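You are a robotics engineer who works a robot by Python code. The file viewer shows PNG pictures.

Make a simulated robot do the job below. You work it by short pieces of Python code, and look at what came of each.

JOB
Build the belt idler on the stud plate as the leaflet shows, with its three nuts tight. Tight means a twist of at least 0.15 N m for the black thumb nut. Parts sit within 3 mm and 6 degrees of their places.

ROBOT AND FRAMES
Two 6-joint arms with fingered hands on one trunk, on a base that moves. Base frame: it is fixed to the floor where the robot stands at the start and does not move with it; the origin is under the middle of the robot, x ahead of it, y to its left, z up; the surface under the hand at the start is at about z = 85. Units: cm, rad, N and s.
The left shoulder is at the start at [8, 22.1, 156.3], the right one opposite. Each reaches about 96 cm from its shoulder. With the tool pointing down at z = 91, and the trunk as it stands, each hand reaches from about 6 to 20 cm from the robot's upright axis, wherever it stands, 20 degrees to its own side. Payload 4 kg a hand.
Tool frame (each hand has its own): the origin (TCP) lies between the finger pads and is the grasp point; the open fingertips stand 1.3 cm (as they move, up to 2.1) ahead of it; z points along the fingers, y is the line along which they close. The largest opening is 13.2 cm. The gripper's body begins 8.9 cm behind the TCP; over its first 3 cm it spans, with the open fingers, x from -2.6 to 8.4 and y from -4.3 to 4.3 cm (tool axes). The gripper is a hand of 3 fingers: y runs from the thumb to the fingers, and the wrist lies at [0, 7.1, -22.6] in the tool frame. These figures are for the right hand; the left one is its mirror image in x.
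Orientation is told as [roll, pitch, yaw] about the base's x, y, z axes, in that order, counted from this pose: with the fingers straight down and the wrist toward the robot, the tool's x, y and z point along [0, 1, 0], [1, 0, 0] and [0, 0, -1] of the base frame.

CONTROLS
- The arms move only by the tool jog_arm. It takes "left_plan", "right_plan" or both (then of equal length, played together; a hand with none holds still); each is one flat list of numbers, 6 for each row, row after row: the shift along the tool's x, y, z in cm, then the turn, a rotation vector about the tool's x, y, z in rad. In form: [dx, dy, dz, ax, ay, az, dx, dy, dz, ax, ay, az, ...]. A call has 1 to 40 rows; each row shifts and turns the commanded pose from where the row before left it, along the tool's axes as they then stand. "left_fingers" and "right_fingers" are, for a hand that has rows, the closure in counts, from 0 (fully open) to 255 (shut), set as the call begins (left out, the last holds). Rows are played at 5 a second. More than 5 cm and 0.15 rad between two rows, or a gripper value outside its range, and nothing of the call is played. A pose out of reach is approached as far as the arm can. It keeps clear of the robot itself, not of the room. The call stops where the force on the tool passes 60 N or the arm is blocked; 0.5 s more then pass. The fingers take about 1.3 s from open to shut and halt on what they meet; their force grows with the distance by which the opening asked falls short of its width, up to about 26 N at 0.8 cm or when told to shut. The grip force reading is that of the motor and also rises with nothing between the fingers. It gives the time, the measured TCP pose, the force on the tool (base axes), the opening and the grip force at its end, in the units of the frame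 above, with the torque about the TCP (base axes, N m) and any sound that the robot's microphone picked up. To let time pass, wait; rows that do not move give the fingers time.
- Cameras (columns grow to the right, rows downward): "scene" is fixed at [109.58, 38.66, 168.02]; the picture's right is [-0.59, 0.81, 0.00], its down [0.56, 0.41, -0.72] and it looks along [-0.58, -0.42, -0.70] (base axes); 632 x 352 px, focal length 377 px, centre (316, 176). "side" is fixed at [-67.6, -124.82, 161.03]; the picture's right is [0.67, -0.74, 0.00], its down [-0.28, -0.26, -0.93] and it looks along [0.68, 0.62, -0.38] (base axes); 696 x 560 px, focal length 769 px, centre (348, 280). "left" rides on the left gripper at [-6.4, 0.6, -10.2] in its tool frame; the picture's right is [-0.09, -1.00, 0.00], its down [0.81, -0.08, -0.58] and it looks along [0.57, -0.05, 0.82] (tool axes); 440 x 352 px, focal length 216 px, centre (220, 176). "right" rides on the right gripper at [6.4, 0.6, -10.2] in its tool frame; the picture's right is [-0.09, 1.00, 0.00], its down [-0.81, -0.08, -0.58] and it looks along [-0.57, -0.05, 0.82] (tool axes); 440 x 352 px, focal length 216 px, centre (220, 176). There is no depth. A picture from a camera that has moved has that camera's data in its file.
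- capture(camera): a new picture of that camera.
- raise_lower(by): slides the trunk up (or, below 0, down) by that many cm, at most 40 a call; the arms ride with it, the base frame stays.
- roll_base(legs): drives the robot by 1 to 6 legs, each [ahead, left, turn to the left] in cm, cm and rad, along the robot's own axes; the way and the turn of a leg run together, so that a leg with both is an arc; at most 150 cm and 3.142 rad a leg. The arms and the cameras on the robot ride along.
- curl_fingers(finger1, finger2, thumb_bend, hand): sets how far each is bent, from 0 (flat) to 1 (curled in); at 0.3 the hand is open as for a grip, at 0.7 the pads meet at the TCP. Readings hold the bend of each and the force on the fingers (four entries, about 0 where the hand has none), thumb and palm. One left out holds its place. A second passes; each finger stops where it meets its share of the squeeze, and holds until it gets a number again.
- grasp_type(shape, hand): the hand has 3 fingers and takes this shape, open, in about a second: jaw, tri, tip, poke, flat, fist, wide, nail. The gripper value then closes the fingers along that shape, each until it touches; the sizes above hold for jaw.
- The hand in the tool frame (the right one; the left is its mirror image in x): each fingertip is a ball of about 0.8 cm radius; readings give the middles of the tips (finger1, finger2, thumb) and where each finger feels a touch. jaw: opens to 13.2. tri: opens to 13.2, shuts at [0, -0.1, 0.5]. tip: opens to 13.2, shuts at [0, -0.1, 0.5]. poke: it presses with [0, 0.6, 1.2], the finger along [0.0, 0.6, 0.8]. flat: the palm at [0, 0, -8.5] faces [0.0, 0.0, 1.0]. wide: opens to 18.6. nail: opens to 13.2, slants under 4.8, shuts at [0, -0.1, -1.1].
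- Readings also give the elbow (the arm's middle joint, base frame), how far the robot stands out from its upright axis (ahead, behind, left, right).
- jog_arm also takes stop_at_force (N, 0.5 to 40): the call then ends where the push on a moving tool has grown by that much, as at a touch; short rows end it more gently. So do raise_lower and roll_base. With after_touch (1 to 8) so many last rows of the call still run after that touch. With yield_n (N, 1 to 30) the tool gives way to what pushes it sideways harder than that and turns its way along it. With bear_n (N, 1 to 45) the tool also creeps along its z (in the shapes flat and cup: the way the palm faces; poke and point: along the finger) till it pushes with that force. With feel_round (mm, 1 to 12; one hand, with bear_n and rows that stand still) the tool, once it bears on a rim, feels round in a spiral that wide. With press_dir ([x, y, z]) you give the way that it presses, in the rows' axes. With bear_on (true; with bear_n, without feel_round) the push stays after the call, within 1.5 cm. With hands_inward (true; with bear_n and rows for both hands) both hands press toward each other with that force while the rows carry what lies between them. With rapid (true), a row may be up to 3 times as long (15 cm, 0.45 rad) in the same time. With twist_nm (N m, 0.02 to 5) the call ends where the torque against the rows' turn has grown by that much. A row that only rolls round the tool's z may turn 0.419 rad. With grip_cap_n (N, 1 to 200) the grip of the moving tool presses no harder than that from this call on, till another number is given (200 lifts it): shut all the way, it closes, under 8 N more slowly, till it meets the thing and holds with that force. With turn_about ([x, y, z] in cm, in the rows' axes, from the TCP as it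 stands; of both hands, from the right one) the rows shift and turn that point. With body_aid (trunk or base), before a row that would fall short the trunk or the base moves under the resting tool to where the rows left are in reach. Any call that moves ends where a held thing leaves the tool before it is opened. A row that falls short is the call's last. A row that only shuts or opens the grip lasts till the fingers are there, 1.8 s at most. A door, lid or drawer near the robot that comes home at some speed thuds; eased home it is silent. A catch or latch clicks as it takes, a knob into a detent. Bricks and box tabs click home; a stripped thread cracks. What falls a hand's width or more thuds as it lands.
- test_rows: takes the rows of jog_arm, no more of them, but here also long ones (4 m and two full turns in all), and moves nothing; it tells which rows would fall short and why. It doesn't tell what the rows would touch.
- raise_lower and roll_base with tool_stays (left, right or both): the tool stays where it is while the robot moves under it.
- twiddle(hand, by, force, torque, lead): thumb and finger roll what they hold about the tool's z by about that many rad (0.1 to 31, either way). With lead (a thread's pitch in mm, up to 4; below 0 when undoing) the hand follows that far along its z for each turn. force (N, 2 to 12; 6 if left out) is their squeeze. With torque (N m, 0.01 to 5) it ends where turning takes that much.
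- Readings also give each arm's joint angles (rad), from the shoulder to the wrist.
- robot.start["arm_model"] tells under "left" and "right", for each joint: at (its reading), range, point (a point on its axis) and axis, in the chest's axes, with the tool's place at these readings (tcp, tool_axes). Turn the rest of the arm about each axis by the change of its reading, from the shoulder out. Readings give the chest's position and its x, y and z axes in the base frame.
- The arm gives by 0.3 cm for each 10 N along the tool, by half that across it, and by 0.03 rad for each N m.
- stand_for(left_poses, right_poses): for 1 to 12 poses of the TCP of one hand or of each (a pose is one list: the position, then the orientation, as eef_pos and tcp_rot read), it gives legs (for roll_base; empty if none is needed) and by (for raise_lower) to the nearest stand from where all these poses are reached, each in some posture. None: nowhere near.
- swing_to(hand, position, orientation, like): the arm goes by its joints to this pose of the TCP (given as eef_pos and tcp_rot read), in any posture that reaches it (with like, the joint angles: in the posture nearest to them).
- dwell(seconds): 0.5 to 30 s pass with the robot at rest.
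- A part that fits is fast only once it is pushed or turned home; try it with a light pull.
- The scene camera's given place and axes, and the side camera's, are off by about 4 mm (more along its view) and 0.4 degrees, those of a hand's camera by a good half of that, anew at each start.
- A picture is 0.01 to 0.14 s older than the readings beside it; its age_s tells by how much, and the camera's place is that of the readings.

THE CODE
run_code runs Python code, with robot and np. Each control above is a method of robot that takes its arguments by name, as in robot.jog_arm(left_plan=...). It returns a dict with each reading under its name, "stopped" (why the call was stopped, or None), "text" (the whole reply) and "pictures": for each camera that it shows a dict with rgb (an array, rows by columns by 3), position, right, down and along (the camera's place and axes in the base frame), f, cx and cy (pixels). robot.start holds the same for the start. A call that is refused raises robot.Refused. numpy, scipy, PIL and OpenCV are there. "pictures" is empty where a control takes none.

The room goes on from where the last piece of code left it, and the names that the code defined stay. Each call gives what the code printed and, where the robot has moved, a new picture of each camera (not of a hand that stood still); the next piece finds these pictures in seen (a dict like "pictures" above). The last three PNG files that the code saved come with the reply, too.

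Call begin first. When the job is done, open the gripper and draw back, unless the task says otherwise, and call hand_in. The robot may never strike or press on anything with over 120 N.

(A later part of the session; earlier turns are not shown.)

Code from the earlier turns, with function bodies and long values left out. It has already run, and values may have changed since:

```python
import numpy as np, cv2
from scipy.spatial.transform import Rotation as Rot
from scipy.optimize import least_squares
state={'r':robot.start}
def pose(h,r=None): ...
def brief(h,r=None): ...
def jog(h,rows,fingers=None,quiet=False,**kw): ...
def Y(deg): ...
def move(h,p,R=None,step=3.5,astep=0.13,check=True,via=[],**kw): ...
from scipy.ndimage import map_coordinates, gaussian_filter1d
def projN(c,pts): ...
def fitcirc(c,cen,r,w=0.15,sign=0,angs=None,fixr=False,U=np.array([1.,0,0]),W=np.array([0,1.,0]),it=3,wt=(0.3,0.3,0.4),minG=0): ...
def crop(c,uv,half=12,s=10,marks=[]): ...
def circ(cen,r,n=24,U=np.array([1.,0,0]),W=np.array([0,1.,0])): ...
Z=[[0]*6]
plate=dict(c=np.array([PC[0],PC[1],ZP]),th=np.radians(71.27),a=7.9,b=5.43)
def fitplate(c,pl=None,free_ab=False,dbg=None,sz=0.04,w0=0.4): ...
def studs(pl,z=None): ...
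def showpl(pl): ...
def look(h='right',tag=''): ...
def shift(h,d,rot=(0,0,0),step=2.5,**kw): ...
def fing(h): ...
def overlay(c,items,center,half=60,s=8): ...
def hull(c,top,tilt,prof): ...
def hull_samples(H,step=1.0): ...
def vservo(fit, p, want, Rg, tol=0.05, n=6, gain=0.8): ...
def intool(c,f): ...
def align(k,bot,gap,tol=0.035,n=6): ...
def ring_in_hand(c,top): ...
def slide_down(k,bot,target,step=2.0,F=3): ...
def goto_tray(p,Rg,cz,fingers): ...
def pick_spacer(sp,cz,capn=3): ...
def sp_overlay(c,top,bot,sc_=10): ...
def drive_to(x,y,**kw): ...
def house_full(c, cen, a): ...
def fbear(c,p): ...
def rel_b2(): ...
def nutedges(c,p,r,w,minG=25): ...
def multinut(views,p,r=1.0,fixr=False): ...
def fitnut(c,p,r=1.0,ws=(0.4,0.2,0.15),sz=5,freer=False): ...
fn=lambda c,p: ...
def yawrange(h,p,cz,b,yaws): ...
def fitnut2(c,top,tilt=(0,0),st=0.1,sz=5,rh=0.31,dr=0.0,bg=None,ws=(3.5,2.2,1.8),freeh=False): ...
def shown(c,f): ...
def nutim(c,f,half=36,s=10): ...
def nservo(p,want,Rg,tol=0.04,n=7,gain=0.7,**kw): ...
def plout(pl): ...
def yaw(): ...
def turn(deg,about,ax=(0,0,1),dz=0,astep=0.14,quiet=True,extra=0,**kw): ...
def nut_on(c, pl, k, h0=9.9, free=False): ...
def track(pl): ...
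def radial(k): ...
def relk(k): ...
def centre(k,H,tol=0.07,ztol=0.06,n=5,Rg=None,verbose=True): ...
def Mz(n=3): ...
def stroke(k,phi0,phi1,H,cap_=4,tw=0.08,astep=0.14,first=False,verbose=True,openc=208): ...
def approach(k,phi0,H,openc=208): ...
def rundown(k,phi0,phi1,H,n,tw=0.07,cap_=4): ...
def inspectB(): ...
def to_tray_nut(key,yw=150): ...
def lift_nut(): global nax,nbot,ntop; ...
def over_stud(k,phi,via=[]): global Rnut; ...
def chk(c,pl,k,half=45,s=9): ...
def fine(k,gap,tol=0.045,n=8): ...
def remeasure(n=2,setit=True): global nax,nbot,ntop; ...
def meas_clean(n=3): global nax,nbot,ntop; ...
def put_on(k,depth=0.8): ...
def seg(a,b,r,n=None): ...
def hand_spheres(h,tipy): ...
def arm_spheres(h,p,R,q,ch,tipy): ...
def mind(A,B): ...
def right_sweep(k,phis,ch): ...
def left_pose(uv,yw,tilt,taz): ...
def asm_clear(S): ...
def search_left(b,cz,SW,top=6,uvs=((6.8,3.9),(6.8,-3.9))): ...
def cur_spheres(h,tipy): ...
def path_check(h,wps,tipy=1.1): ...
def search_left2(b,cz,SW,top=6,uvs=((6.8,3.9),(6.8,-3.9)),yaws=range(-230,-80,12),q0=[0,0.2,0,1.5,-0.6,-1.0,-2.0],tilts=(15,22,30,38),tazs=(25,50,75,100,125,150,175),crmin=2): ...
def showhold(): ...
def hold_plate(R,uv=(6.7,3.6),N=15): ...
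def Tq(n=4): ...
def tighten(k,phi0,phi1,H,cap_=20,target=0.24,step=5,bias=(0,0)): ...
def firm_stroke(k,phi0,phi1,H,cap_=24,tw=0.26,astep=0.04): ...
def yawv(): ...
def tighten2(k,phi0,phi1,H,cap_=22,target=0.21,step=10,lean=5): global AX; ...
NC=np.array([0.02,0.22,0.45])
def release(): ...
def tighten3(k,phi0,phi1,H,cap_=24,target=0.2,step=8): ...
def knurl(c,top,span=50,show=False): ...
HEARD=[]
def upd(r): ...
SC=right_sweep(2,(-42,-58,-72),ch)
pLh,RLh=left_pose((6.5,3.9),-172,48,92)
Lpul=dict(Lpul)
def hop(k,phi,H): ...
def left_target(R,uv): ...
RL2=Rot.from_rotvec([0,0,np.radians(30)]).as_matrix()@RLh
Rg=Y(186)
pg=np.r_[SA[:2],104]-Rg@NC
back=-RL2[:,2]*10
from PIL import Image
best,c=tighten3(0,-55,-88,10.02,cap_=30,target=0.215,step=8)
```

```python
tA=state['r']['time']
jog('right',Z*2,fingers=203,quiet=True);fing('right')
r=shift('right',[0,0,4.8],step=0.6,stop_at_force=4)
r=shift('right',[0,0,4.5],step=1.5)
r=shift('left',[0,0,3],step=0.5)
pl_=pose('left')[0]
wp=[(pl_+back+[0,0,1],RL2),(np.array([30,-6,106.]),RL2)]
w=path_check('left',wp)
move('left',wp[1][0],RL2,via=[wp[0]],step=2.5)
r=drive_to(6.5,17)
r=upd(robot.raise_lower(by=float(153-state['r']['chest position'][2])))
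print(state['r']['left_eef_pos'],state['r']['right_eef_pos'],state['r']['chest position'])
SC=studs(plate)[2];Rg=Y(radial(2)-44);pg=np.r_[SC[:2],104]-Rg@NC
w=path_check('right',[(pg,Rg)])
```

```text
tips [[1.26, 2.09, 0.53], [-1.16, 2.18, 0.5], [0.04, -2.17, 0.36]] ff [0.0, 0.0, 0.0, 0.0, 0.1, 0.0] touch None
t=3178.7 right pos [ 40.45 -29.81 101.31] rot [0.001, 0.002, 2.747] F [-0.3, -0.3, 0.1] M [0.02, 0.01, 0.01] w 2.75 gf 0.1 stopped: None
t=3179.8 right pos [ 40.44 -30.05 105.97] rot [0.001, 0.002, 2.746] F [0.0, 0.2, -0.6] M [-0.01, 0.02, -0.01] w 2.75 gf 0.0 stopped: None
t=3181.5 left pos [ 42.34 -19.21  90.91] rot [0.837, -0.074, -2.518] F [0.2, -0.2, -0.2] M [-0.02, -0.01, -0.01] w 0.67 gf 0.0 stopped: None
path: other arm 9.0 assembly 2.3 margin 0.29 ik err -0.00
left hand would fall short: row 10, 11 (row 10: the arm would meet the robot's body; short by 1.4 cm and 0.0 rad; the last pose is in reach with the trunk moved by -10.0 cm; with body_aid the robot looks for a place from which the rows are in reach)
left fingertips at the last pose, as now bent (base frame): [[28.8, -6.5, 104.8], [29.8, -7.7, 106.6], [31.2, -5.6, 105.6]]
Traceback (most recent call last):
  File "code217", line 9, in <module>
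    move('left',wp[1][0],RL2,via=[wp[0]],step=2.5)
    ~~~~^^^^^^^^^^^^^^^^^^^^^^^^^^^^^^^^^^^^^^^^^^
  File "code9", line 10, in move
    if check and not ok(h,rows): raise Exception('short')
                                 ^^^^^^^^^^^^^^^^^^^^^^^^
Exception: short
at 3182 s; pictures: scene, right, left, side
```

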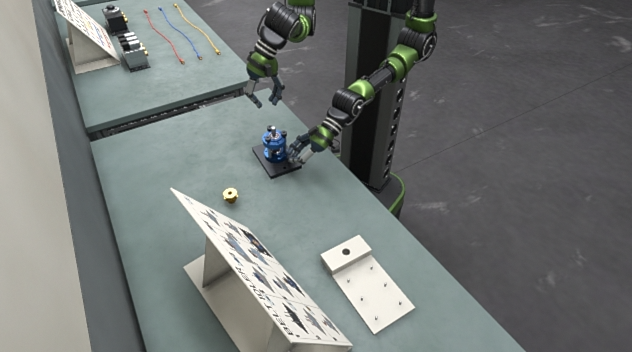

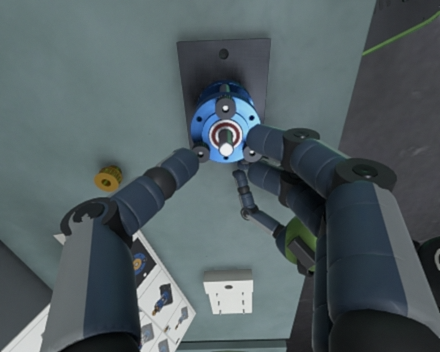

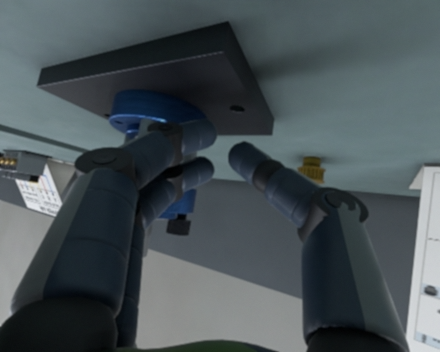

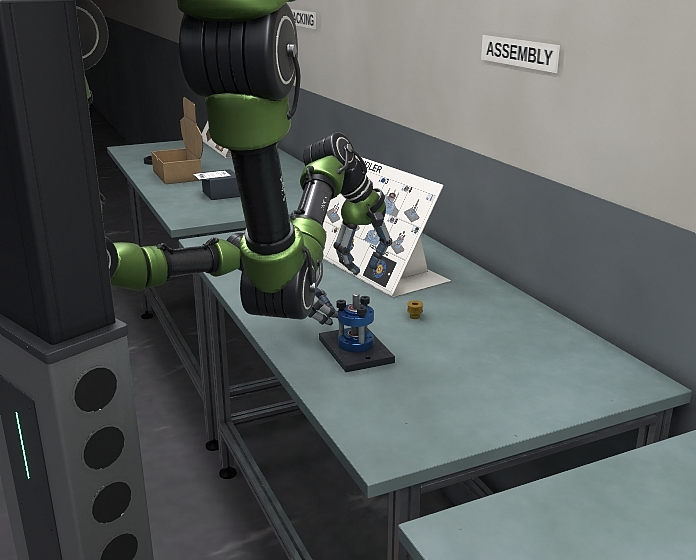

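```python
wp=[(pl_+back+[0,0,1],RL2),(np.array([37,-9,103.]),RL2)]
w=path_check('left',wp)
move('left',wp[1][0],RL2,via=[wp[0]],step=2.5)
r=drive_to(6.5,17)
r=upd(robot.raise_lower(by=float(153-state['r']['chest position'][2])))
print(state['r']['left_eef_pos'],state['r']['right_eef_pos'],state['r']['chest position'])
SC=studs(plate)[2];Rg=Y(radial(2)-44);pg=np.r_[SC[:2],104]-Rg@NC
w=path_check('right',[(pg,Rg)])
```

```text
path: other arm 9.0 assembly 2.3 margin 0.48 ik err -0.00
t=3183.7 left pos [ 36.87  -9.14 103.02] rot [0.84, -0.077, -2.509] F [-0.7, 0.4, 0.3] M [0.0, 0.02, 0.01] w 0.67 gf 0.0 stopped: None
base [6.08, 16.83, 0.012] None [58.76, 14.08, 105.8]
[54.87, 35.02, 104.28] [58.77, 13.95, 107.13] [6.11, 16.77, 152.69]
path: other arm 9.0 assembly 5.0 margin 0.23 ik err -0.00
at 3188 s; pictures: scene, right, left, side
```

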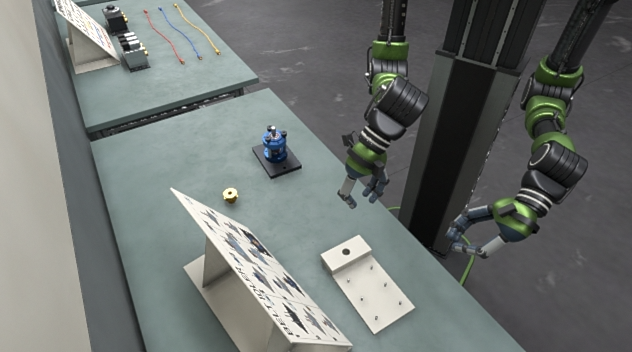

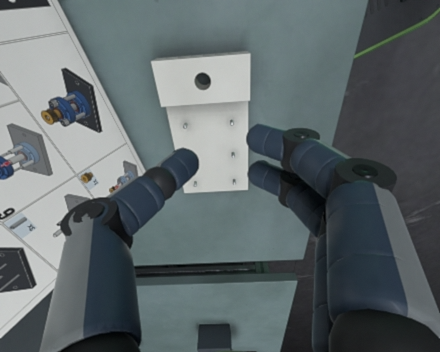

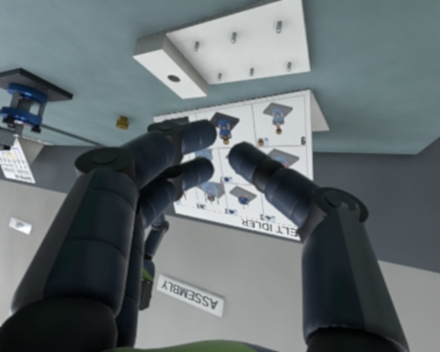

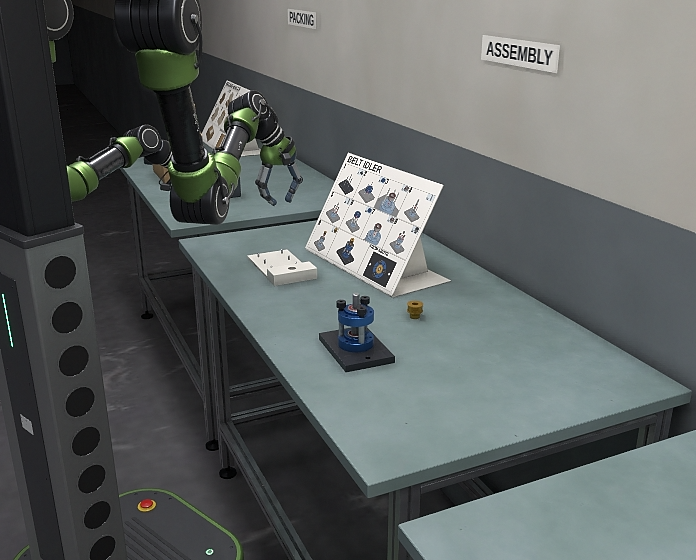

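```python
move('right',pg,Rg,step=3,stop_at_force=8)
c=look();pl=fitplate(c,w0=0.8);print(showpl(pl));track(pl)
pL1=left_target(RLh,(6.7,3.8))
wp=[(np.array([50,16,104.]),RLh),(pL1+[0,12,8],RLh),(pL1+[0,2.5,3],RLh)]
w=path_check('left',wp)
if min(w[:2])>1:
    move('left',wp[-1][0],RLh,via=wp[:-1],step=2.5)
    hold_plate(RLh,(6.7,3.8))
    c,pl=approach(2,-44,10.06,openc=204)
    brief('right');fing('right')
```

```text
t=3206.5 right pos [ 39.65 -24.96 104.18] rot [0.0, -0.005, 1.398] F [-0.6, -0.4, -0.3] M [0.04, -0.01, -0.01] w 2.75 gf 0.0 stopped: None
c=[41.567, -27.068, 86.559] th=64.07 a=7.945 b=5.460 n=[29, 51, 71, 21] res=0.009
path: other arm 8.4 assembly 3.8 margin 0.45 ik err -0.00
t=3212.9 left pos [ 42.14 -17.4   91.84] rot [0.835, -0.077, -3.038] F [0.3, 0.2, -0.9] M [0.04, -0.03, 0.0] w 0.67 gf 0.1 stopped: None
asm clear 1.37 target [ 42.32 -19.73  88.7 ]
t=3217.4 left pos [ 42.53 -19.69  88.73] rot [0.833, -0.078, -3.038] F [-0.3, 0.3, 1.3] M [0.03, 0.02, -0.01] w 0.72 gf 0.1 stopped: stopped in row 11 (left hand): the force on the tool changed by as much as was asked; the commanded pose now lies on the row's line, as far along as the tool got
  tips [[-1.26, 1.1, 0.5], [1.16, 1.06, 0.45], [-0.01, -1.36, 0.4]] ff [1.4, 0.0, 0.0, 0.0, 0.1, 0.1] touch [[-1.51, 0.99, 1.37], None, None]
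t=3219.6 left pos [ 42.48 -19.7   88.73] rot [0.841, -0.083, -3.039] F [-2.9, 4.9, 14.9] M [0.09, 0.22, -0.08] w 0.63 gf 0.1 stopped: None
  tips [[-1.22, 0.94, 0.48], [1.16, 1.06, 0.45], [-0.01, -1.36, 0.4]] ff [15.9, 0.0, 0.1, 0.1, 0.1, 0.0] touch [[-1.59, 0.84, 1.45], None, None]
['chest position: [6.04, 16.73, 152.72]', 'chest axes: [[0.9999, 0.0138, -0.0001], [-0.0138, 0.9999, -0.0002], [0.0001, 0.0002, 1.0]]'] [-1.92, 2.62, 13.67]
  touch u,v,z 6.47 3.25 0.14
approach e [0.01 0.02] h 10.01 yaw 80.2
t=3227.5 right pos [ 39.89 -24.81  96.58] rot [-0.002, 0.01, 1.399] F [-0.6, -0.1, 2.6] M [-0.06, 0.0, -0.03] w 2.79 gf 0.1 stopped: None
  tips [[1.26, 2.09, 0.53], [-1.16, 2.18, 0.5], [0.02, -2.13, 0.37]] ff [0.0, 0.0, 0.1, 0.0, 2.7, 0.1] touch [None, None, [-0.41, -2.41, 1.5]]
at 3228 s; pictures: scene, right, left, side
```

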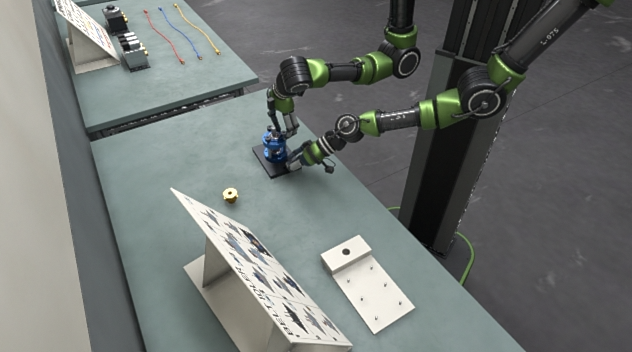

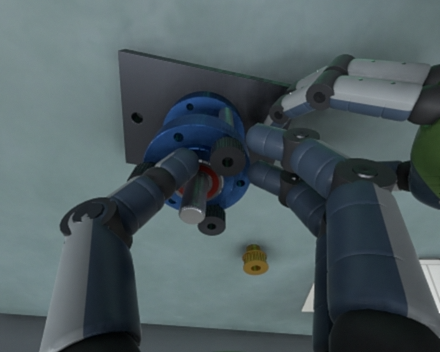

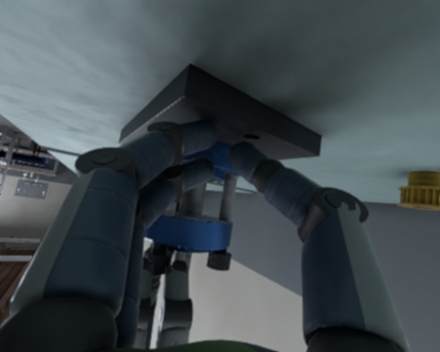

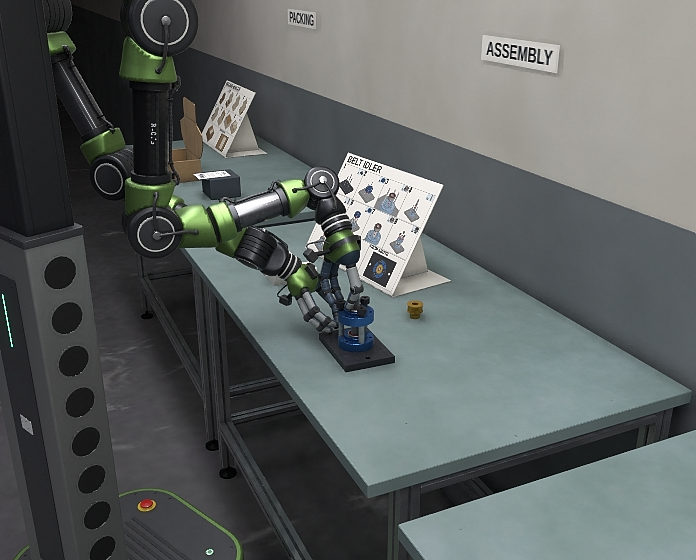

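```python
shift('right',[0,0,0.1],step=0.1,quiet=True);fing('right')
best,c=tighten3(2,-45,-76,10.07,cap_=28,target=0.21,step=7.5)
print(best,HEARD)
```

```text
tips [[1.26, 2.09, 0.53], [-1.16, 2.18, 0.5], [0.0, -2.27, 0.4]] ff [0.1, 0.0, 0.1, 0.1, 0.6, 0.0] touch [None, None, [-0.5, -2.48, 1.49]]
e=[ 0. -0.] h=10.07 nut=9.76 th=64.35 w=[1.05, 1.08, 1.12, 1.11, 1.16] ff=[9.7, 10.3, 0.0, 0.0, 16.9, 0.0]
   gripped -0.001 [-0.8 -0.9  0.3] [[0.7, 0.95, 0.48], [-0.65, 1.0, 0.53], [0.01, -0.65, 0.23]]
   turned 7.6 T=0.108 F=[ 0.3 -1.9  0. ] w=1.1 ff=[17.0, 13.1, 24.6] tz=[0.36, 0.42, 0.23] Lz=16.29 None 
   turned 15.0 T=0.162 F=[-1.9  0.3 -0.1] w=1.08 ff=[19.9, 11.8, 25.5] tz=[0.52, 0.38, 0.33] Lz=15.92 None 
   turned 22.2 T=0.180 F=[-0.9 -1.3 -3. ] w=1.09 ff=[19.2, 11.5, 25.8] tz=[0.53, 0.39, 0.29] Lz=15.64 None 
   turned 29.7 T=0.204 F=[-0.6 -1.6 -0.3] w=1.08 ff=[20.0, 11.9, 26.1] tz=[0.4, 0.44, 0.34] Lz=15.05 None 
   plate c=[41.581, -27.095, 86.504] th=64.24 a=7.945 b=5.460 n=[18, 31, 35, 6] res=0.006
0.2043662795346891 []
at 3251 s; pictures: scene, right, side
```

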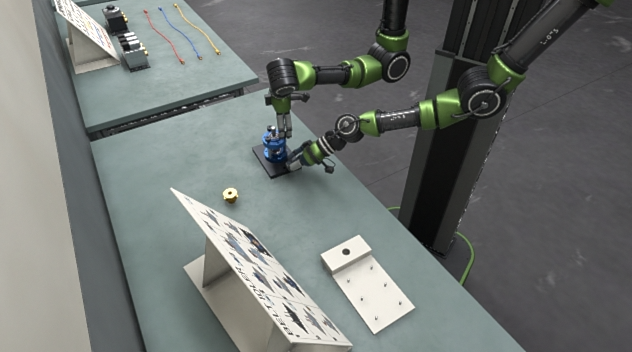

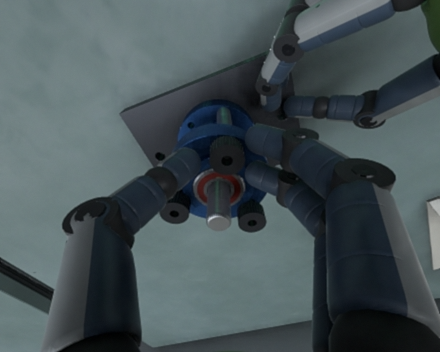

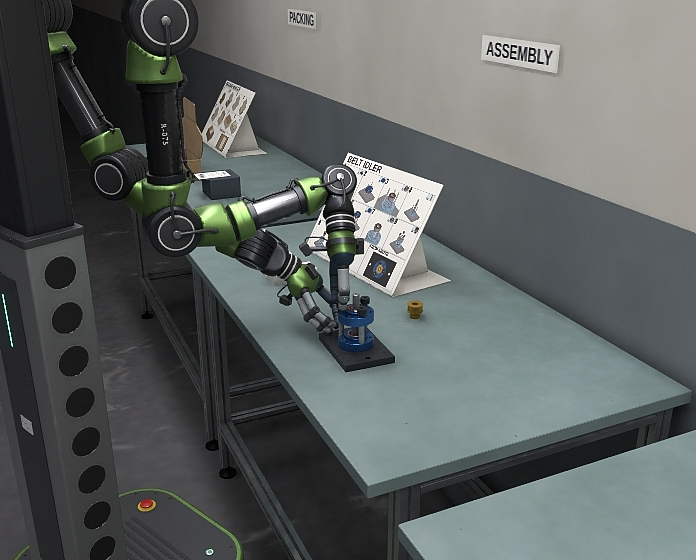

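```python
best,c=tighten3(2,-45,-76,10.07,cap_=28,target=0.215,step=7.5)
print(best,HEARD)
fing('right')
hop(1,90,10.02)
brief('right');fing('right')
```

```text
e=[-0.   -0.02] h=10.09 nut=9.73 th=64.23 w=[1.05, 1.04, 1.11, 1.1, 1.13] ff=[14.0, 11.1, 0.0, 0.0, 24.9, 0.0]
   gripped 0.072 [ 0.5 -2.7 -0.2] [[0.82, 0.94, 0.45], [-0.81, 0.89, 0.34], [0.17, -0.71, 0.27]]
   turned 7.4 T=0.067 F=[-1.7 -1.4 -0.1] w=1.14 ff=[15.1, 13.7, 25.4] tz=[0.44, 0.48, 0.32] Lz=15.73 None 
   turned 14.8 T=0.138 F=[-2.3  1.1  0.1] w=1.13 ff=[18.4, 14.6, 23.0] tz=[0.48, 0.46, 0.21] Lz=15.29 None 
   turned 22.2 T=0.204 F=[-2.4  1.3 -0.1] w=1.15 ff=[22.0, 16.5, 24.1] tz=[0.71, 0.36, 0.32] Lz=15.46 None 
   turned 29.7 T=0.210 F=[-2.8  1.4  0. ] w=1.15 ff=[23.6, 16.8, 24.7] tz=[0.68, 0.39, 0.34] Lz=15.15 None 
   plate c=[41.597, -27.055, 86.472] th=64.26 a=7.945 b=5.460 n=[21, 28, 35, 3] res=0.005
0.20987131541341925 []
  tips [[1.19, 2.15, 0.53], [-1.22, 2.09, 0.48], [-0.03, -2.05, 0.41]] ff [0.1, 0.0, 0.1, 0.0, 0.0, 0.0] touch None
approach e [0.03 0.06] h 10.02 yaw 94.3
t=3286.3 right pos [ 44.63 -27.22  96.64] rot [0.004, 0.002, 1.646] F [-0.7, 0.2, -0.2] M [0.04, 0.01, -0.02] w 2.7 gf 0.0 stopped: None
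  tips [[1.24, 2.21, 0.45], [-1.22, 2.09, 0.48], [-0.01, -2.18, 0.48]] ff [0.0, 0.1, 0.1, 0.0, 0.0, 0.1] touch None
at 3286 s; pictures: scene, right, side
```

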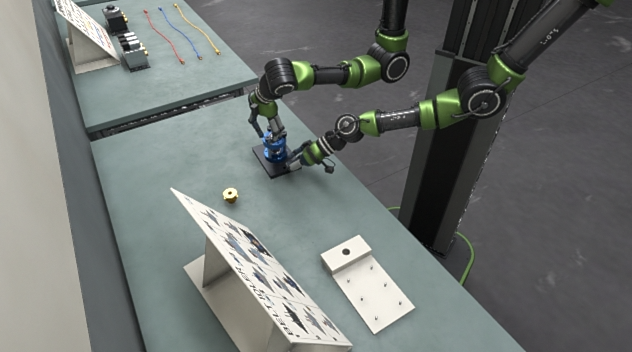

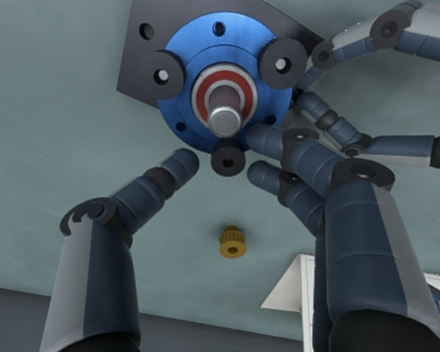

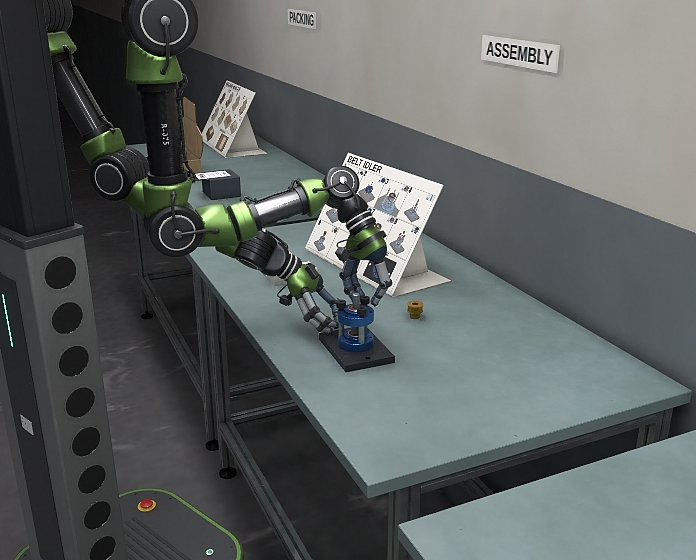

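```python
best,c=tighten3(1,90,50,10.02,cap_=27,target=0.21,step=7.5)
print(best,HEARD)
```

```text
e=[ 0.02 -0.01] h=9.99 nut=9.70 th=63.98 w=[1.22, 1.15, 1.15, 1.13, 1.05] ff=[16.1, 15.0, 0.0, 0.0, 23.2, 0.0]
   gripped -0.023 [ 3.1 -0.5 -0.1] [[0.81, 0.85, 0.59], [-0.64, 0.87, 0.49], [0.04, -0.68, 0.32]]
   turned 6.6 T=0.154 F=[ 3.1  0.  -0.1] w=1.04 ff=[17.9, 14.2, 24.8] tz=[0.53, 0.45, 0.32] Lz=13.43 None 
   turned 14.5 T=0.089 F=[ 1.3  0.8 -0.2] w=1.03 ff=[16.6, 15.5, 22.8] tz=[0.5, 0.49, 0.36] Lz=14.22 None 
   turned 22.1 T=0.109 F=[-1.5  2.9 -0. ] w=1.03 ff=[15.5, 15.3, 22.1] tz=[0.49, 0.61, 0.32] Lz=15.21 None 
   turned 29.4 T=0.197 F=[-2.3  1.9 -0.1] w=1.03 ff=[15.7, 16.4, 23.6] tz=[0.52, 0.49, 0.27] Lz=15.39 None 
   turned 36.9 T=0.254 F=[-2.9  3.5  0. ] w=1.07 ff=[18.6, 17.1, 23.9] tz=[0.61, 0.46, 0.27] Lz=15.13 None 
   held 0.242
   plate c=[41.542, -27.026, 86.553] th=64.02 a=7.945 b=5.460 n=[31, 30, 25, 10] res=0.007
0.25397745420157586 []
at 3315 s; pictures: scene, right, side
```

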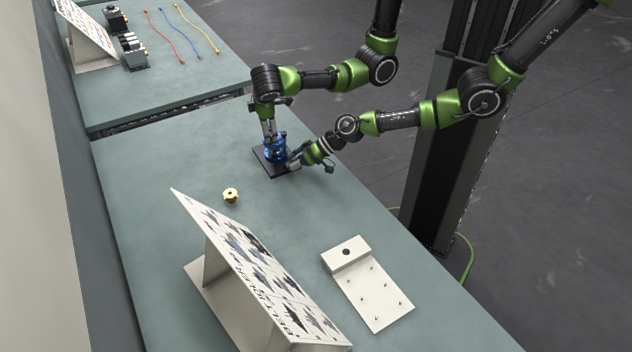

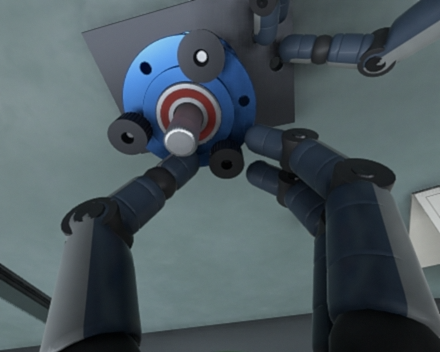

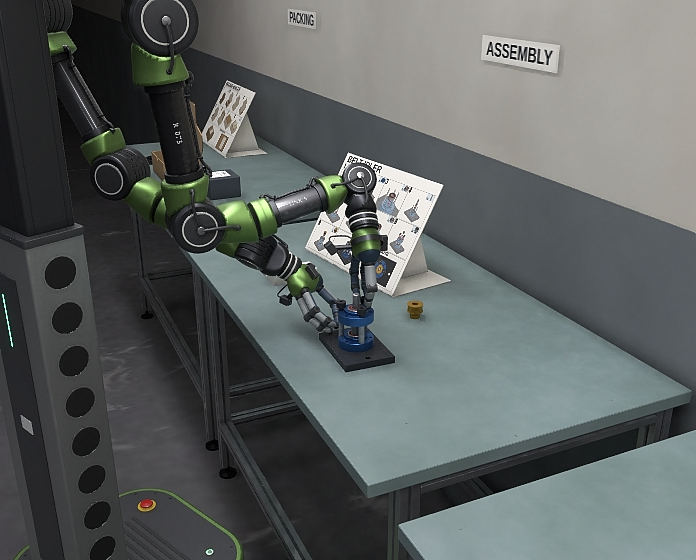

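```python
jog('right',Z*2,fingers=205,quiet=True);fing('right')
r=shift('right',[0,0,4.8],step=0.6,stop_at_force=4)
r=shift('right',[0,0,5],step=1.5)
r=shift('left',[0,0,3],step=0.5)
wp=[(pL1+[0,12,8],RLh),(np.array([50,16,104.]),RLh),(np.array([56,34,111.]),RL2)]
w=path_check('left',wp)
move('left',wp[-1][0],wp[-1][1],via=wp[:-1],step=3)
c=look();pl=fitplate(c,w0=0.5);print(showpl(pl));track(pl)
r=drive_to(0,0)
for cz in (146,149,152):
    ys=list(range(90,170,10))
    o=yawrange('right',[63.4,-26,88],cz,(0,0),ys);o2=yawrange('right',[41.5,-27,98],cz,(0,0),ys);o3=yawrange('right',[41.5,-27,104],cz,(0,0),ys)
    print(cz,[(y,int(a[0]),int(b_[0]),int(c_[0])) for y,a,b_,c_ in zip(ys,o,o2,o3)],o[3][2].round(0),o2[3][2].round(0))
```

```text
tips [[1.21, 2.04, 0.5], [-1.2, 2.1, 0.52], [0.04, -2.2, 0.44]] ff [0.0, 0.1, 0.0, 0.0, 0.0, 0.0] touch None
t=3317.7 right pos [ 44.68 -27.19 101.39] rot [0.001, -0.004, 0.989] F [-0.6, -0.3, 0.0] M [0.01, -0.02, 0.0] w 2.64 gf 0.1 stopped: None
t=3318.9 right pos [ 44.73 -27.12 104.7 ] rot [0.001, -0.004, 0.988] F [-0.1, 0.4, -0.5] M [0.01, 0.02, -0.03] w 2.64 gf 0.0 stopped: None
t=3320.5 left pos [ 42.45 -19.63  90.85] rot [0.839, -0.076, -3.039] F [0.0, -1.0, -0.6] M [-0.01, 0.01, -0.02] w 0.7 gf 0.1 stopped: None
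path: other arm 6.3 assembly 2.8 margin 0.34 ik err -0.00
t=3325.7 left pos [ 55.76  34.23 111.09] rot [0.833, -0.074, -2.511] F [-0.3, 0.2, -0.5] M [-0.03, -0.01, 0.0] w 0.7 gf 0.0 stopped: None
c=[41.618, -27.099, 86.617] th=64.15 a=7.945 b=5.460 n=[48, 45, 35, 41] res=0.012
base [-0.13, -0.17, -0.0] None [38.32, -44.12, 104.64]
146 [(90, 1, 0, 0), (100, 1, 1, 0), (110, 1, 1, 1), (120, 1, 1, 1), (130, 1, 1, 1), (140, 1, 1, 1), (150, 1, 1, 1), (160, 1, 1, 0)] [ 26. -21. 113.] [  6. -22. 108.]
149 [(90, 1, 1, 0), (100, 1, 1, 1), (110, 1, 1, 1), (120, 1, 1, 1), (130, 1, 1, 1), (140, 1, 1, 1), (150, 1, 1, 1), (160, 1, 1, 1)] [ 26. -21. 116.] [  5. -22. 111.]
152 [(90, 1, 1, 0), (100, 1, 1, 1), (110, 1, 1, 1), (120, 1, 1, 1), (130, 1, 1, 1), (140, 1, 1, 1), (150, 1, 1, 1), (160, 1, 1, 1)] [ 27. -21. 119.] [  4. -22. 115.]
at 3329 s; pictures: scene, right, left, side
```

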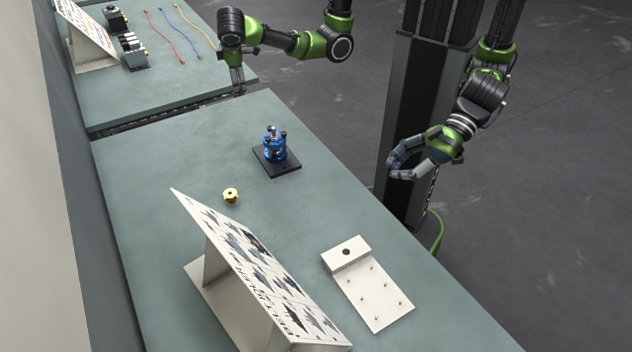

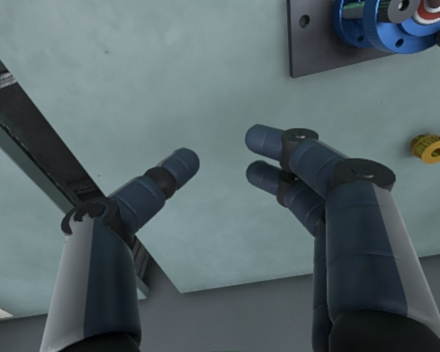

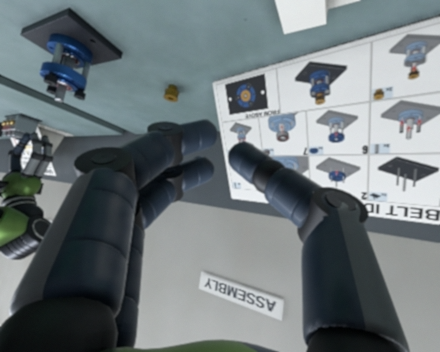

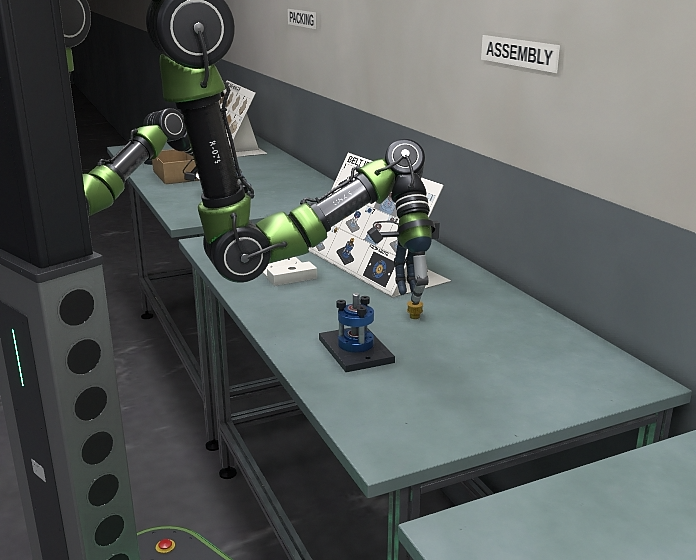

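```python
r=upd(robot.raise_lower(by=float(150.5-state['r']['chest position'][2])))
r=upd(robot.grasp_type(shape='jaw',hand='right'))
Rg=Y(124);Rg0=Y(110)
wp=[(np.array([52,-38,103.]),Rg0),(np.array([63.6,-25.9,96.]),Rg)]
w=path_check('right',wp)
move('right',wp[-1][0],wp[-1][1],via=wp[:-1],step=3,fingers=140,grip_cap_n=6)
c=look();Lp1=c
u=projN(c,np.array([63.6,-25.9,87.]));print(u)
x0,y0=int(u[0]),int(u[1])
Image.fromarray(c['rgb'][y0-45:y0+45,x0-45:x0+45]).resize((900,900),Image.LANCZOS).save('p1.png')
```

```text
path: other arm 9.0 assembly 8.0 margin 0.05 ik err -0.00
t=3334.3 right pos [ 63.59 -25.77  96.03] rot [0.003, 0.0, 2.168] F [0.1, 0.7, 0.5] M [-0.05, 0.01, 0.02] w 5.94 gf 0.1 stopped: None
[221.64 109.05]
at 3335 s; pictures: scene, right, left, side, p1.png
```

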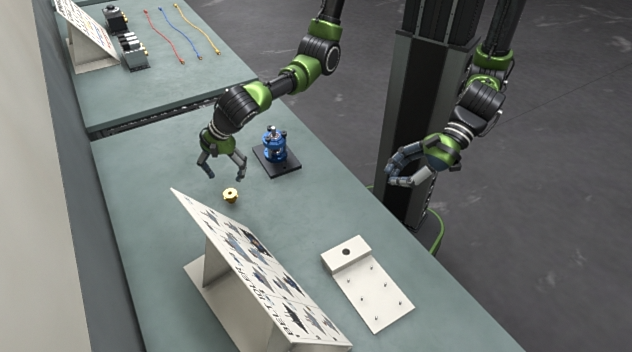

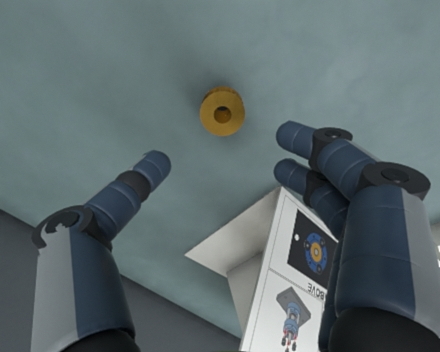

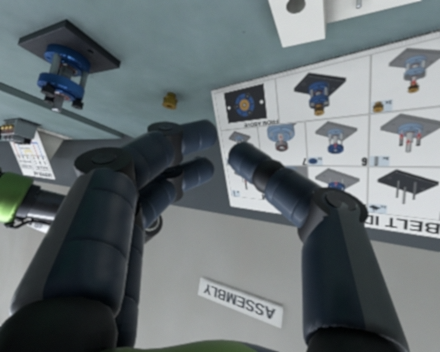

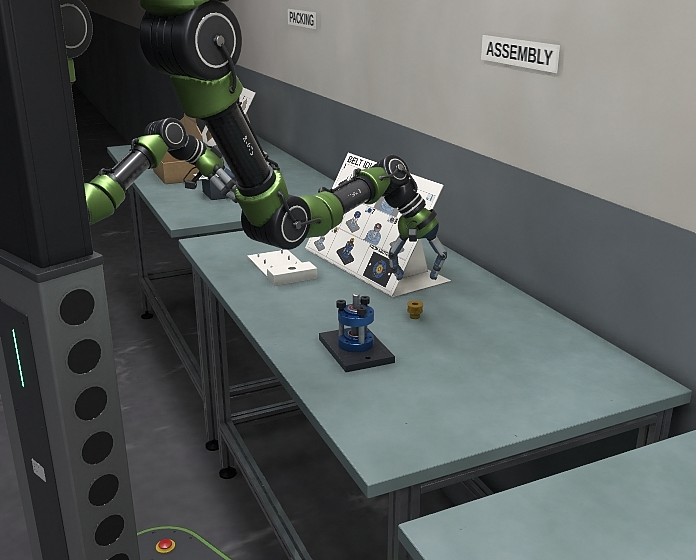

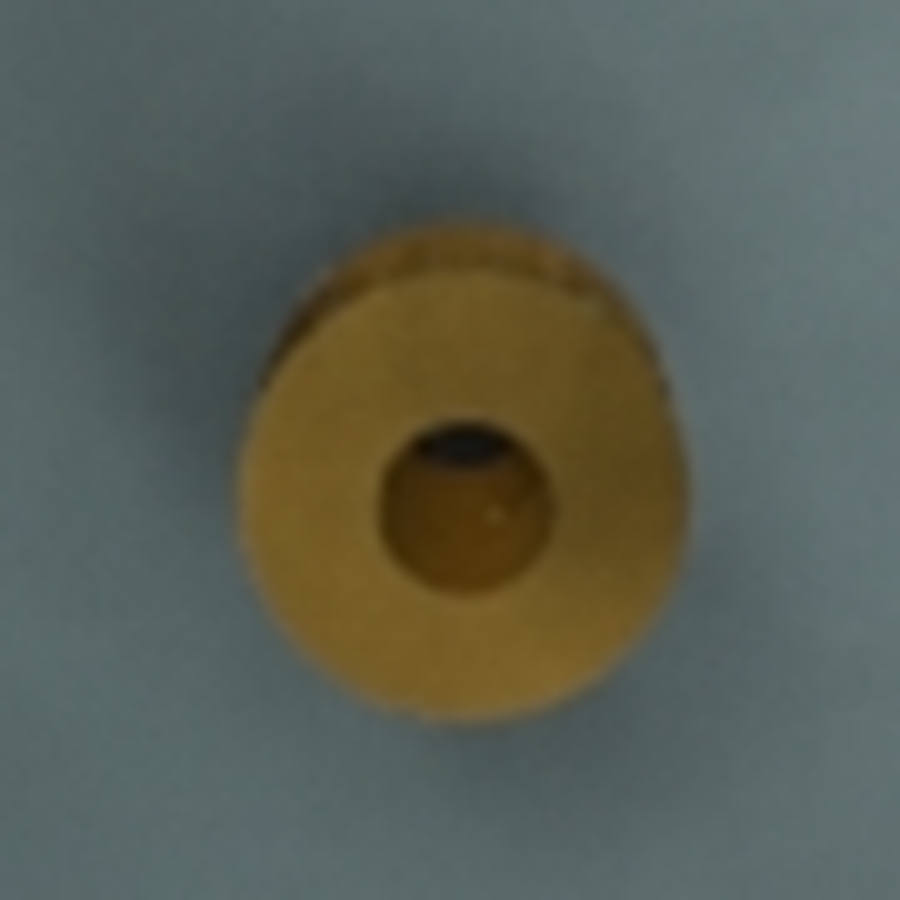

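```python
def fitpul0(c,p,z=None):
    p=np.array(p,float)
    if z is not None:
        d=p-c['position'];p=c['position']+d*(z-c['position'][2])/d[2]
    fb=fitcirc(c,p,0.72,0.3,sign=1,wt=(.5,.5,0));fb=fitcirc(c,fb['c'],fb['r'],0.12,sign=1,wt=(.5,.5,0))
    fo=fitcirc(c,fb['c'],1.85,0.15,sign=-1,wt=(1,0,-0.6))
    return fb,fo
def pulseed(c,p):
    im=c['rgb'].astype(float);u=projN(c,np.array(p));return p
views=[Lp1]
for d in ([2.2,3.3,-2.5],[-2.2,-3.3,-3.0],[-2,3,0.5]):
    shift('right',d,step=1.5,quiet=True);views.append(look())
res=[]
for c in views:
    fb,fo=fitpul0(c,[63.6,-25.85,88.2]);res.append(fb);print(c['pe'].round(2),fb['c'].round(3),round(fb['r'],3),fb['frac'],fo['c'].round(3),round(fo['r'],3),fo['frac'])
A=np.zeros((3,3));b_=np.zeros(3)
for c,f in zip(views,res):
    d=f['c']-c['position'];d/=np.linalg.norm(d);M=np.eye(3)-np.outer(d,d);A+=M;b_+=M@c['position']
Ppul=np.linalg.solve(A,b_);print(Ppul)
ims=[overlay(c,[(circ(Ppul,0.72),(255,0,0)),(circ(Ppul,1.85),(255,0,0))],Ppul,45,5) for c in views]
Image.fromarray(np.hstack(ims)).save('p1.png')
u=projN(Lpul,Ppul-[0,0,1.6]);print(u,Lpul['position'])
Image.fromarray(crop(Lpul,u,30,16)).save('p2.png')
```

```text
[ 63.74 -25.77  95.99] [ 63.66 -25.83  88.2 ] 0.742 0.9791666666666666 [ 63.65 -25.84  88.2 ] 1.908 0.8125
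[ 65.92 -22.52  93.41] [ 63.68 -25.87  88.2 ] 0.741 1.0 [ 63.66 -25.86  88.2 ] 1.907 0.7708333333333334
[ 63.79 -25.81  90.42] [ 63.74 -25.87  88.2 ] 0.755 0.75 [ 63.74 -25.87  88.2 ] 1.912 0.9583333333333334
[ 61.66 -22.8   90.95] [ 63.72 -25.91  88.2 ] 0.748 0.7916666666666666 [ 63.71 -25.9   88.2 ] 1.908 0.7708333333333334
[ 63.64 -25.88  88.34]
[399.34 162.43] [40.35 -5.42 94.37]
at 3340 s; pictures: scene, right, side, p1.png, p2.png
```

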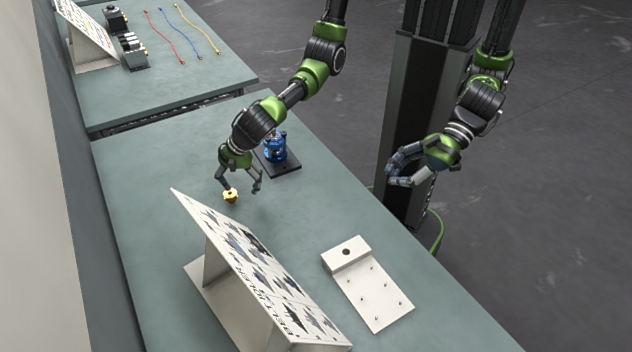

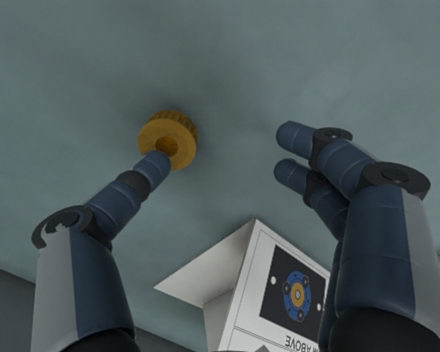

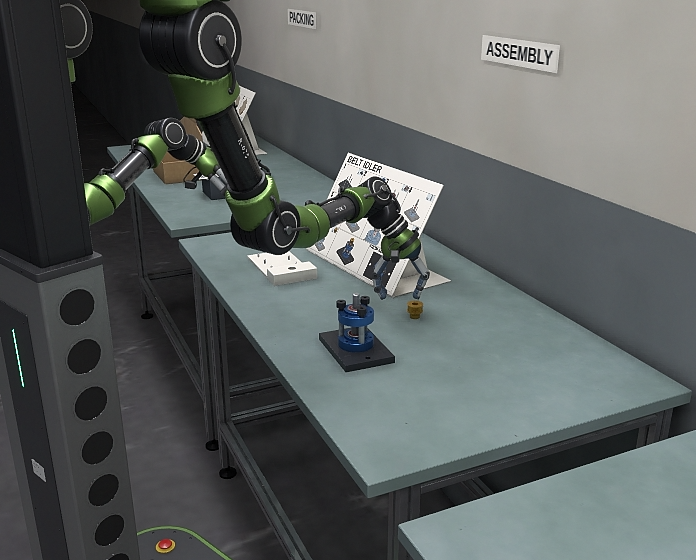

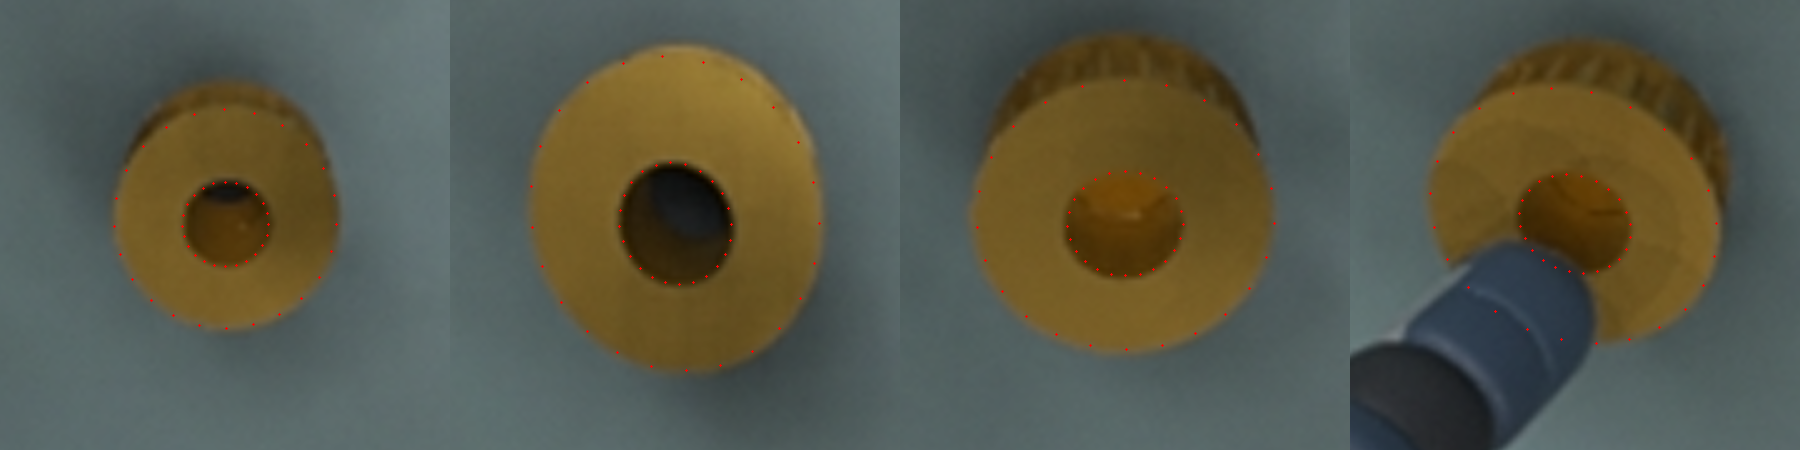

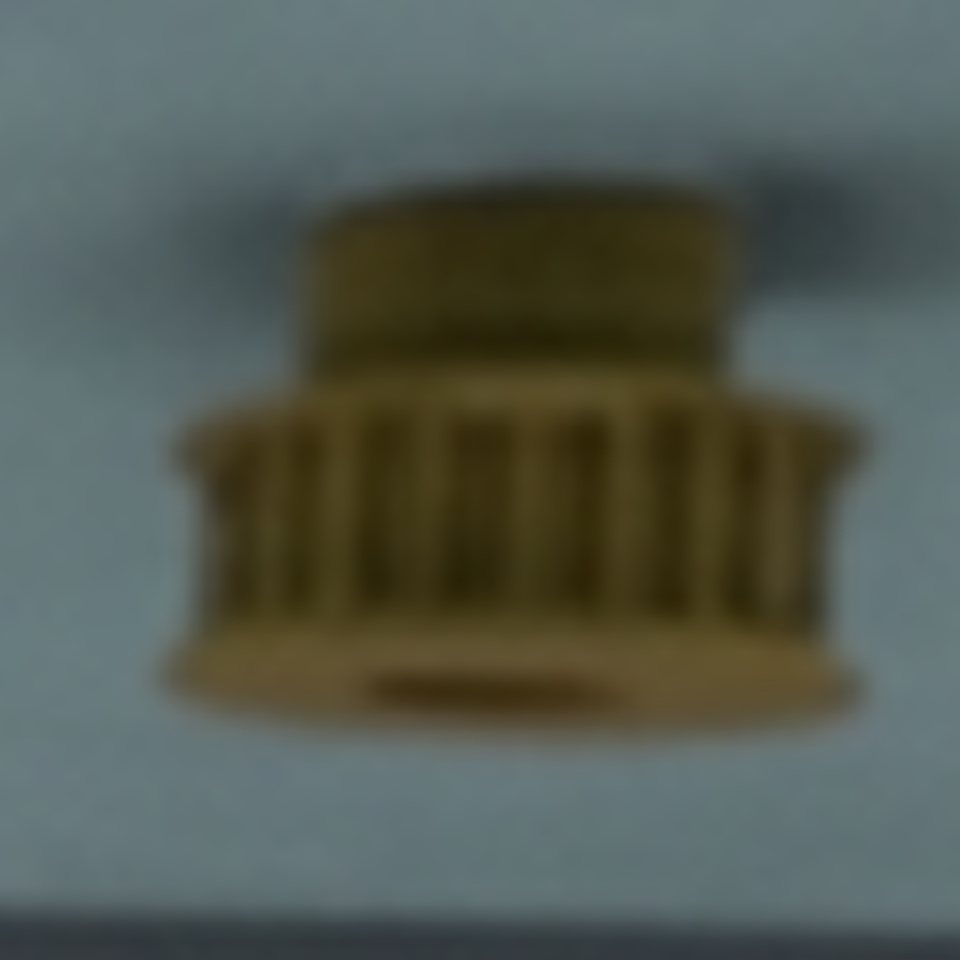

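```python
PR=1.89;PB=0.735;PD=1.75
def pedges(c,pts,nrm,w,wt,minG):
    ts=np.linspace(-w,w,41);uv=pts[:,None]+ts[None,:,None]*nrm[:,None];im=c['rgb'].astype(float)@np.array(wt,float)
    I=map_coordinates(im,[uv[...,1],uv[...,0]],order=3,mode='nearest')
    g=gaussian_filter1d(I,0.4/(ts[1]-ts[0]),axis=1,order=1,mode='nearest')/(ts[1]-ts[0])
    j=g[:,2:-2].argmax(1)+2;ii=np.arange(len(pts));gm=g[ii,j];a,cc=g[ii,j-1],g[ii,j+1];den=a-2*gm+cc
    t=ts[j]+np.clip(np.where(den<0,0.5*(a-cc)/np.where(den<0,den,1),0),-1,1)*(ts[1]-ts[0])
    return pts+t[:,None]*nrm,(j>2)&(j<38)&(gm>minG)
def fitpul(c,top,tilt=(0,0),st=0.15,freeD=False,ws=(5,3,2),excl=None):
    x=np.r_[top,tilt,PD,PB];im=c['rgb'].astype(float)
    a=np.linspace(0,2*np.pi,40,endpoint=False);U=np.stack([np.cos(a),np.sin(a),0*a],1)
    for it,ww in enumerate(ws):
        pr=lambda x:[(0,PR),(-x[5],PR)]
        pts,nr=hull_samples(hull(c,x[:3],x[3:5],pr(x)));q,m=pedges(c,pts,nr,ww,(-1,0,1),6)
        o=q+2.5*nr;Io=np.stack([map_coordinates(im[...,k],[o[:,1],o[:,0]],order=1,mode='nearest') for k in range(3)],-1)
        if excl is None: m&=(Io[:,2]-Io[:,1]<6)
        else: m&=~excl(q,Io)
        # keep only the arcs of the two flanges, not the straight sides of the hull
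        Rr=Rot.from_rotvec([x[3],x[4],0]).as_matrix();a2=np.linspace(0,2*np.pi,400);U2=np.stack([np.cos(a2),np.sin(a2),0*a2],1)
        arcs=np.vstack([projN(c,x[:3]+(PR*U2+[0,0,dz])@Rr.T) for dz in (0,-x[5])])
        m&=np.linalg.norm(pts[:,None]-arcs[None],axis=-1).min(1)<0.35
        q=q[m]
        ph=projN(c,x[:3]+x[6]*U@Rr.T);cen=projN(c,x[:3]);nh=(ph-cen)/np.linalg.norm(ph-cen,axis=1)[:,None]
        qh,mh=pedges(c,ph,nh,min(ww,4),(0,1,0),2.5);qh=qh[mh]
        Dh=np.array([c['along']+(u-c['cx'])/c['f']*c['right']+(v-c['cy'])/c['f']*c['down'] for u,v in qh]).reshape(-1,3)
        def f(x):
            E=hull(c,x[:3],x[3:5],pr(x)).equations;n=Rot.from_rotvec([x[3],x[4],0]).as_matrix()[:,2]
            Q=c['position']+Dh*(((x[:3]-c['position'])@n)/(Dh@n))[:,None]
            return np.r_[(q@E[:,:2].T+E[:,2]).max(1)/0.2,(np.linalg.norm(Q-x[:3],axis=1)-x[6])/0.012,(x[3:5]-np.array(tilt))/st,(x[5]-PD)/(1 if freeD else 1e-3),(x[6]-PB)/0.02]
        s=least_squares(f,x,loss='cauchy' if it else 'soft_l1',x_scale=[.1,.1,.1,.01,.01,.05,.02]);x=s.x
    ax=Rot.from_rotvec([x[3],x[4],0]).as_matrix()[:,2]
    return dict(c=x[:3],tilt=x[3:5],D=x[5],r=x[6],ax=ax,q=q,qh=qh,inl=(int((abs(s.fun[:len(q)])<1.5).sum()),len(q),len(qh)))
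for c in views:
    f=fitpul(c,Ppul,st=1e-4,freeD=True);print(f['c'].round(3),round(f['D'],3),round(f['r'],3),f['inl'])
Rg=Y(124)
move('right',Ppul+[0,0,2.2]-Rg@np.array([0,0.15,0]),Rg,step=1.5,quiet=True)
c,f=vservo(lambda c,p:fitpul(c,p,st=1e-4,freeD=True),Ppul,[0,0.15,2.2],Rg,tol=0.07)
c,f=vservo(lambda c,p:fitpul(c,p,st=1e-4,freeD=True),f['c'],[0,0.15,-0.27],Rg,tol=0.05)
print(f['c'],f['D'],f['r'],intool(c,f));brief('right');fing('right');Cp0=c;Fp0=f
Image.fromarray(crop(c,projN(c,f['c']),60,8,[(f['q'],(255,0,0)),(f['qh'],(0,255,0))])).save('p1.png')
```

```text
[ 63.68 -25.82  88.14] 1.845 0.743 (139, 149, 40)
[ 63.66 -25.87  88.28] 1.848 0.738 (194, 196, 40)
[ 63.73 -25.88  88.24] 1.762 0.745 (179, 191, 36)
[ 63.7  -25.9   88.24] 1.735 0.745 (142, 149, 38)
  vs [0.03 0.25 2.44] r 0.748 (173, 187, 37) pe [ 63.85 -26.04  90.66]
  vs [0.01 0.17 2.2 ] r 0.751 (175, 190, 37) pe [ 63.62 -25.97  90.42]
  vs [-0.01  0.17  2.22] r 0.75 (173, 190, 37) pe [ 63.62 -25.98  90.43]
  vs [-0.03  0.06 -0.42] r 0.746 (206, 214, 40) pe [ 63.59 -25.97  87.87]
  vs [-0.    0.14 -0.39] r 0.746 (208, 215, 40) pe [ 63.74 -25.9   87.9 ]
[ 63.66 -25.78  88.29] 1.7471674166219717 0.7455409093037638 [-0.    0.14 -0.39]
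t=3346.4 right pos [ 63.71 -25.82  87.91] rot [0.0, -0.008, 2.168] F [-0.7, -0.3, 0.6] M [0.0, 0.01, 0.02] w 5.94 gf 0.1 stopped: None
  tips [[1.25, 3.81, 0.6], [-1.21, 3.82, 0.47], [0.02, -3.89, 0.39]] ff [0.0, 0.1, 0.1, 0.0, 0.1, 0.0] touch None
at 3346 s; pictures: scene, right, side, p1.png
```

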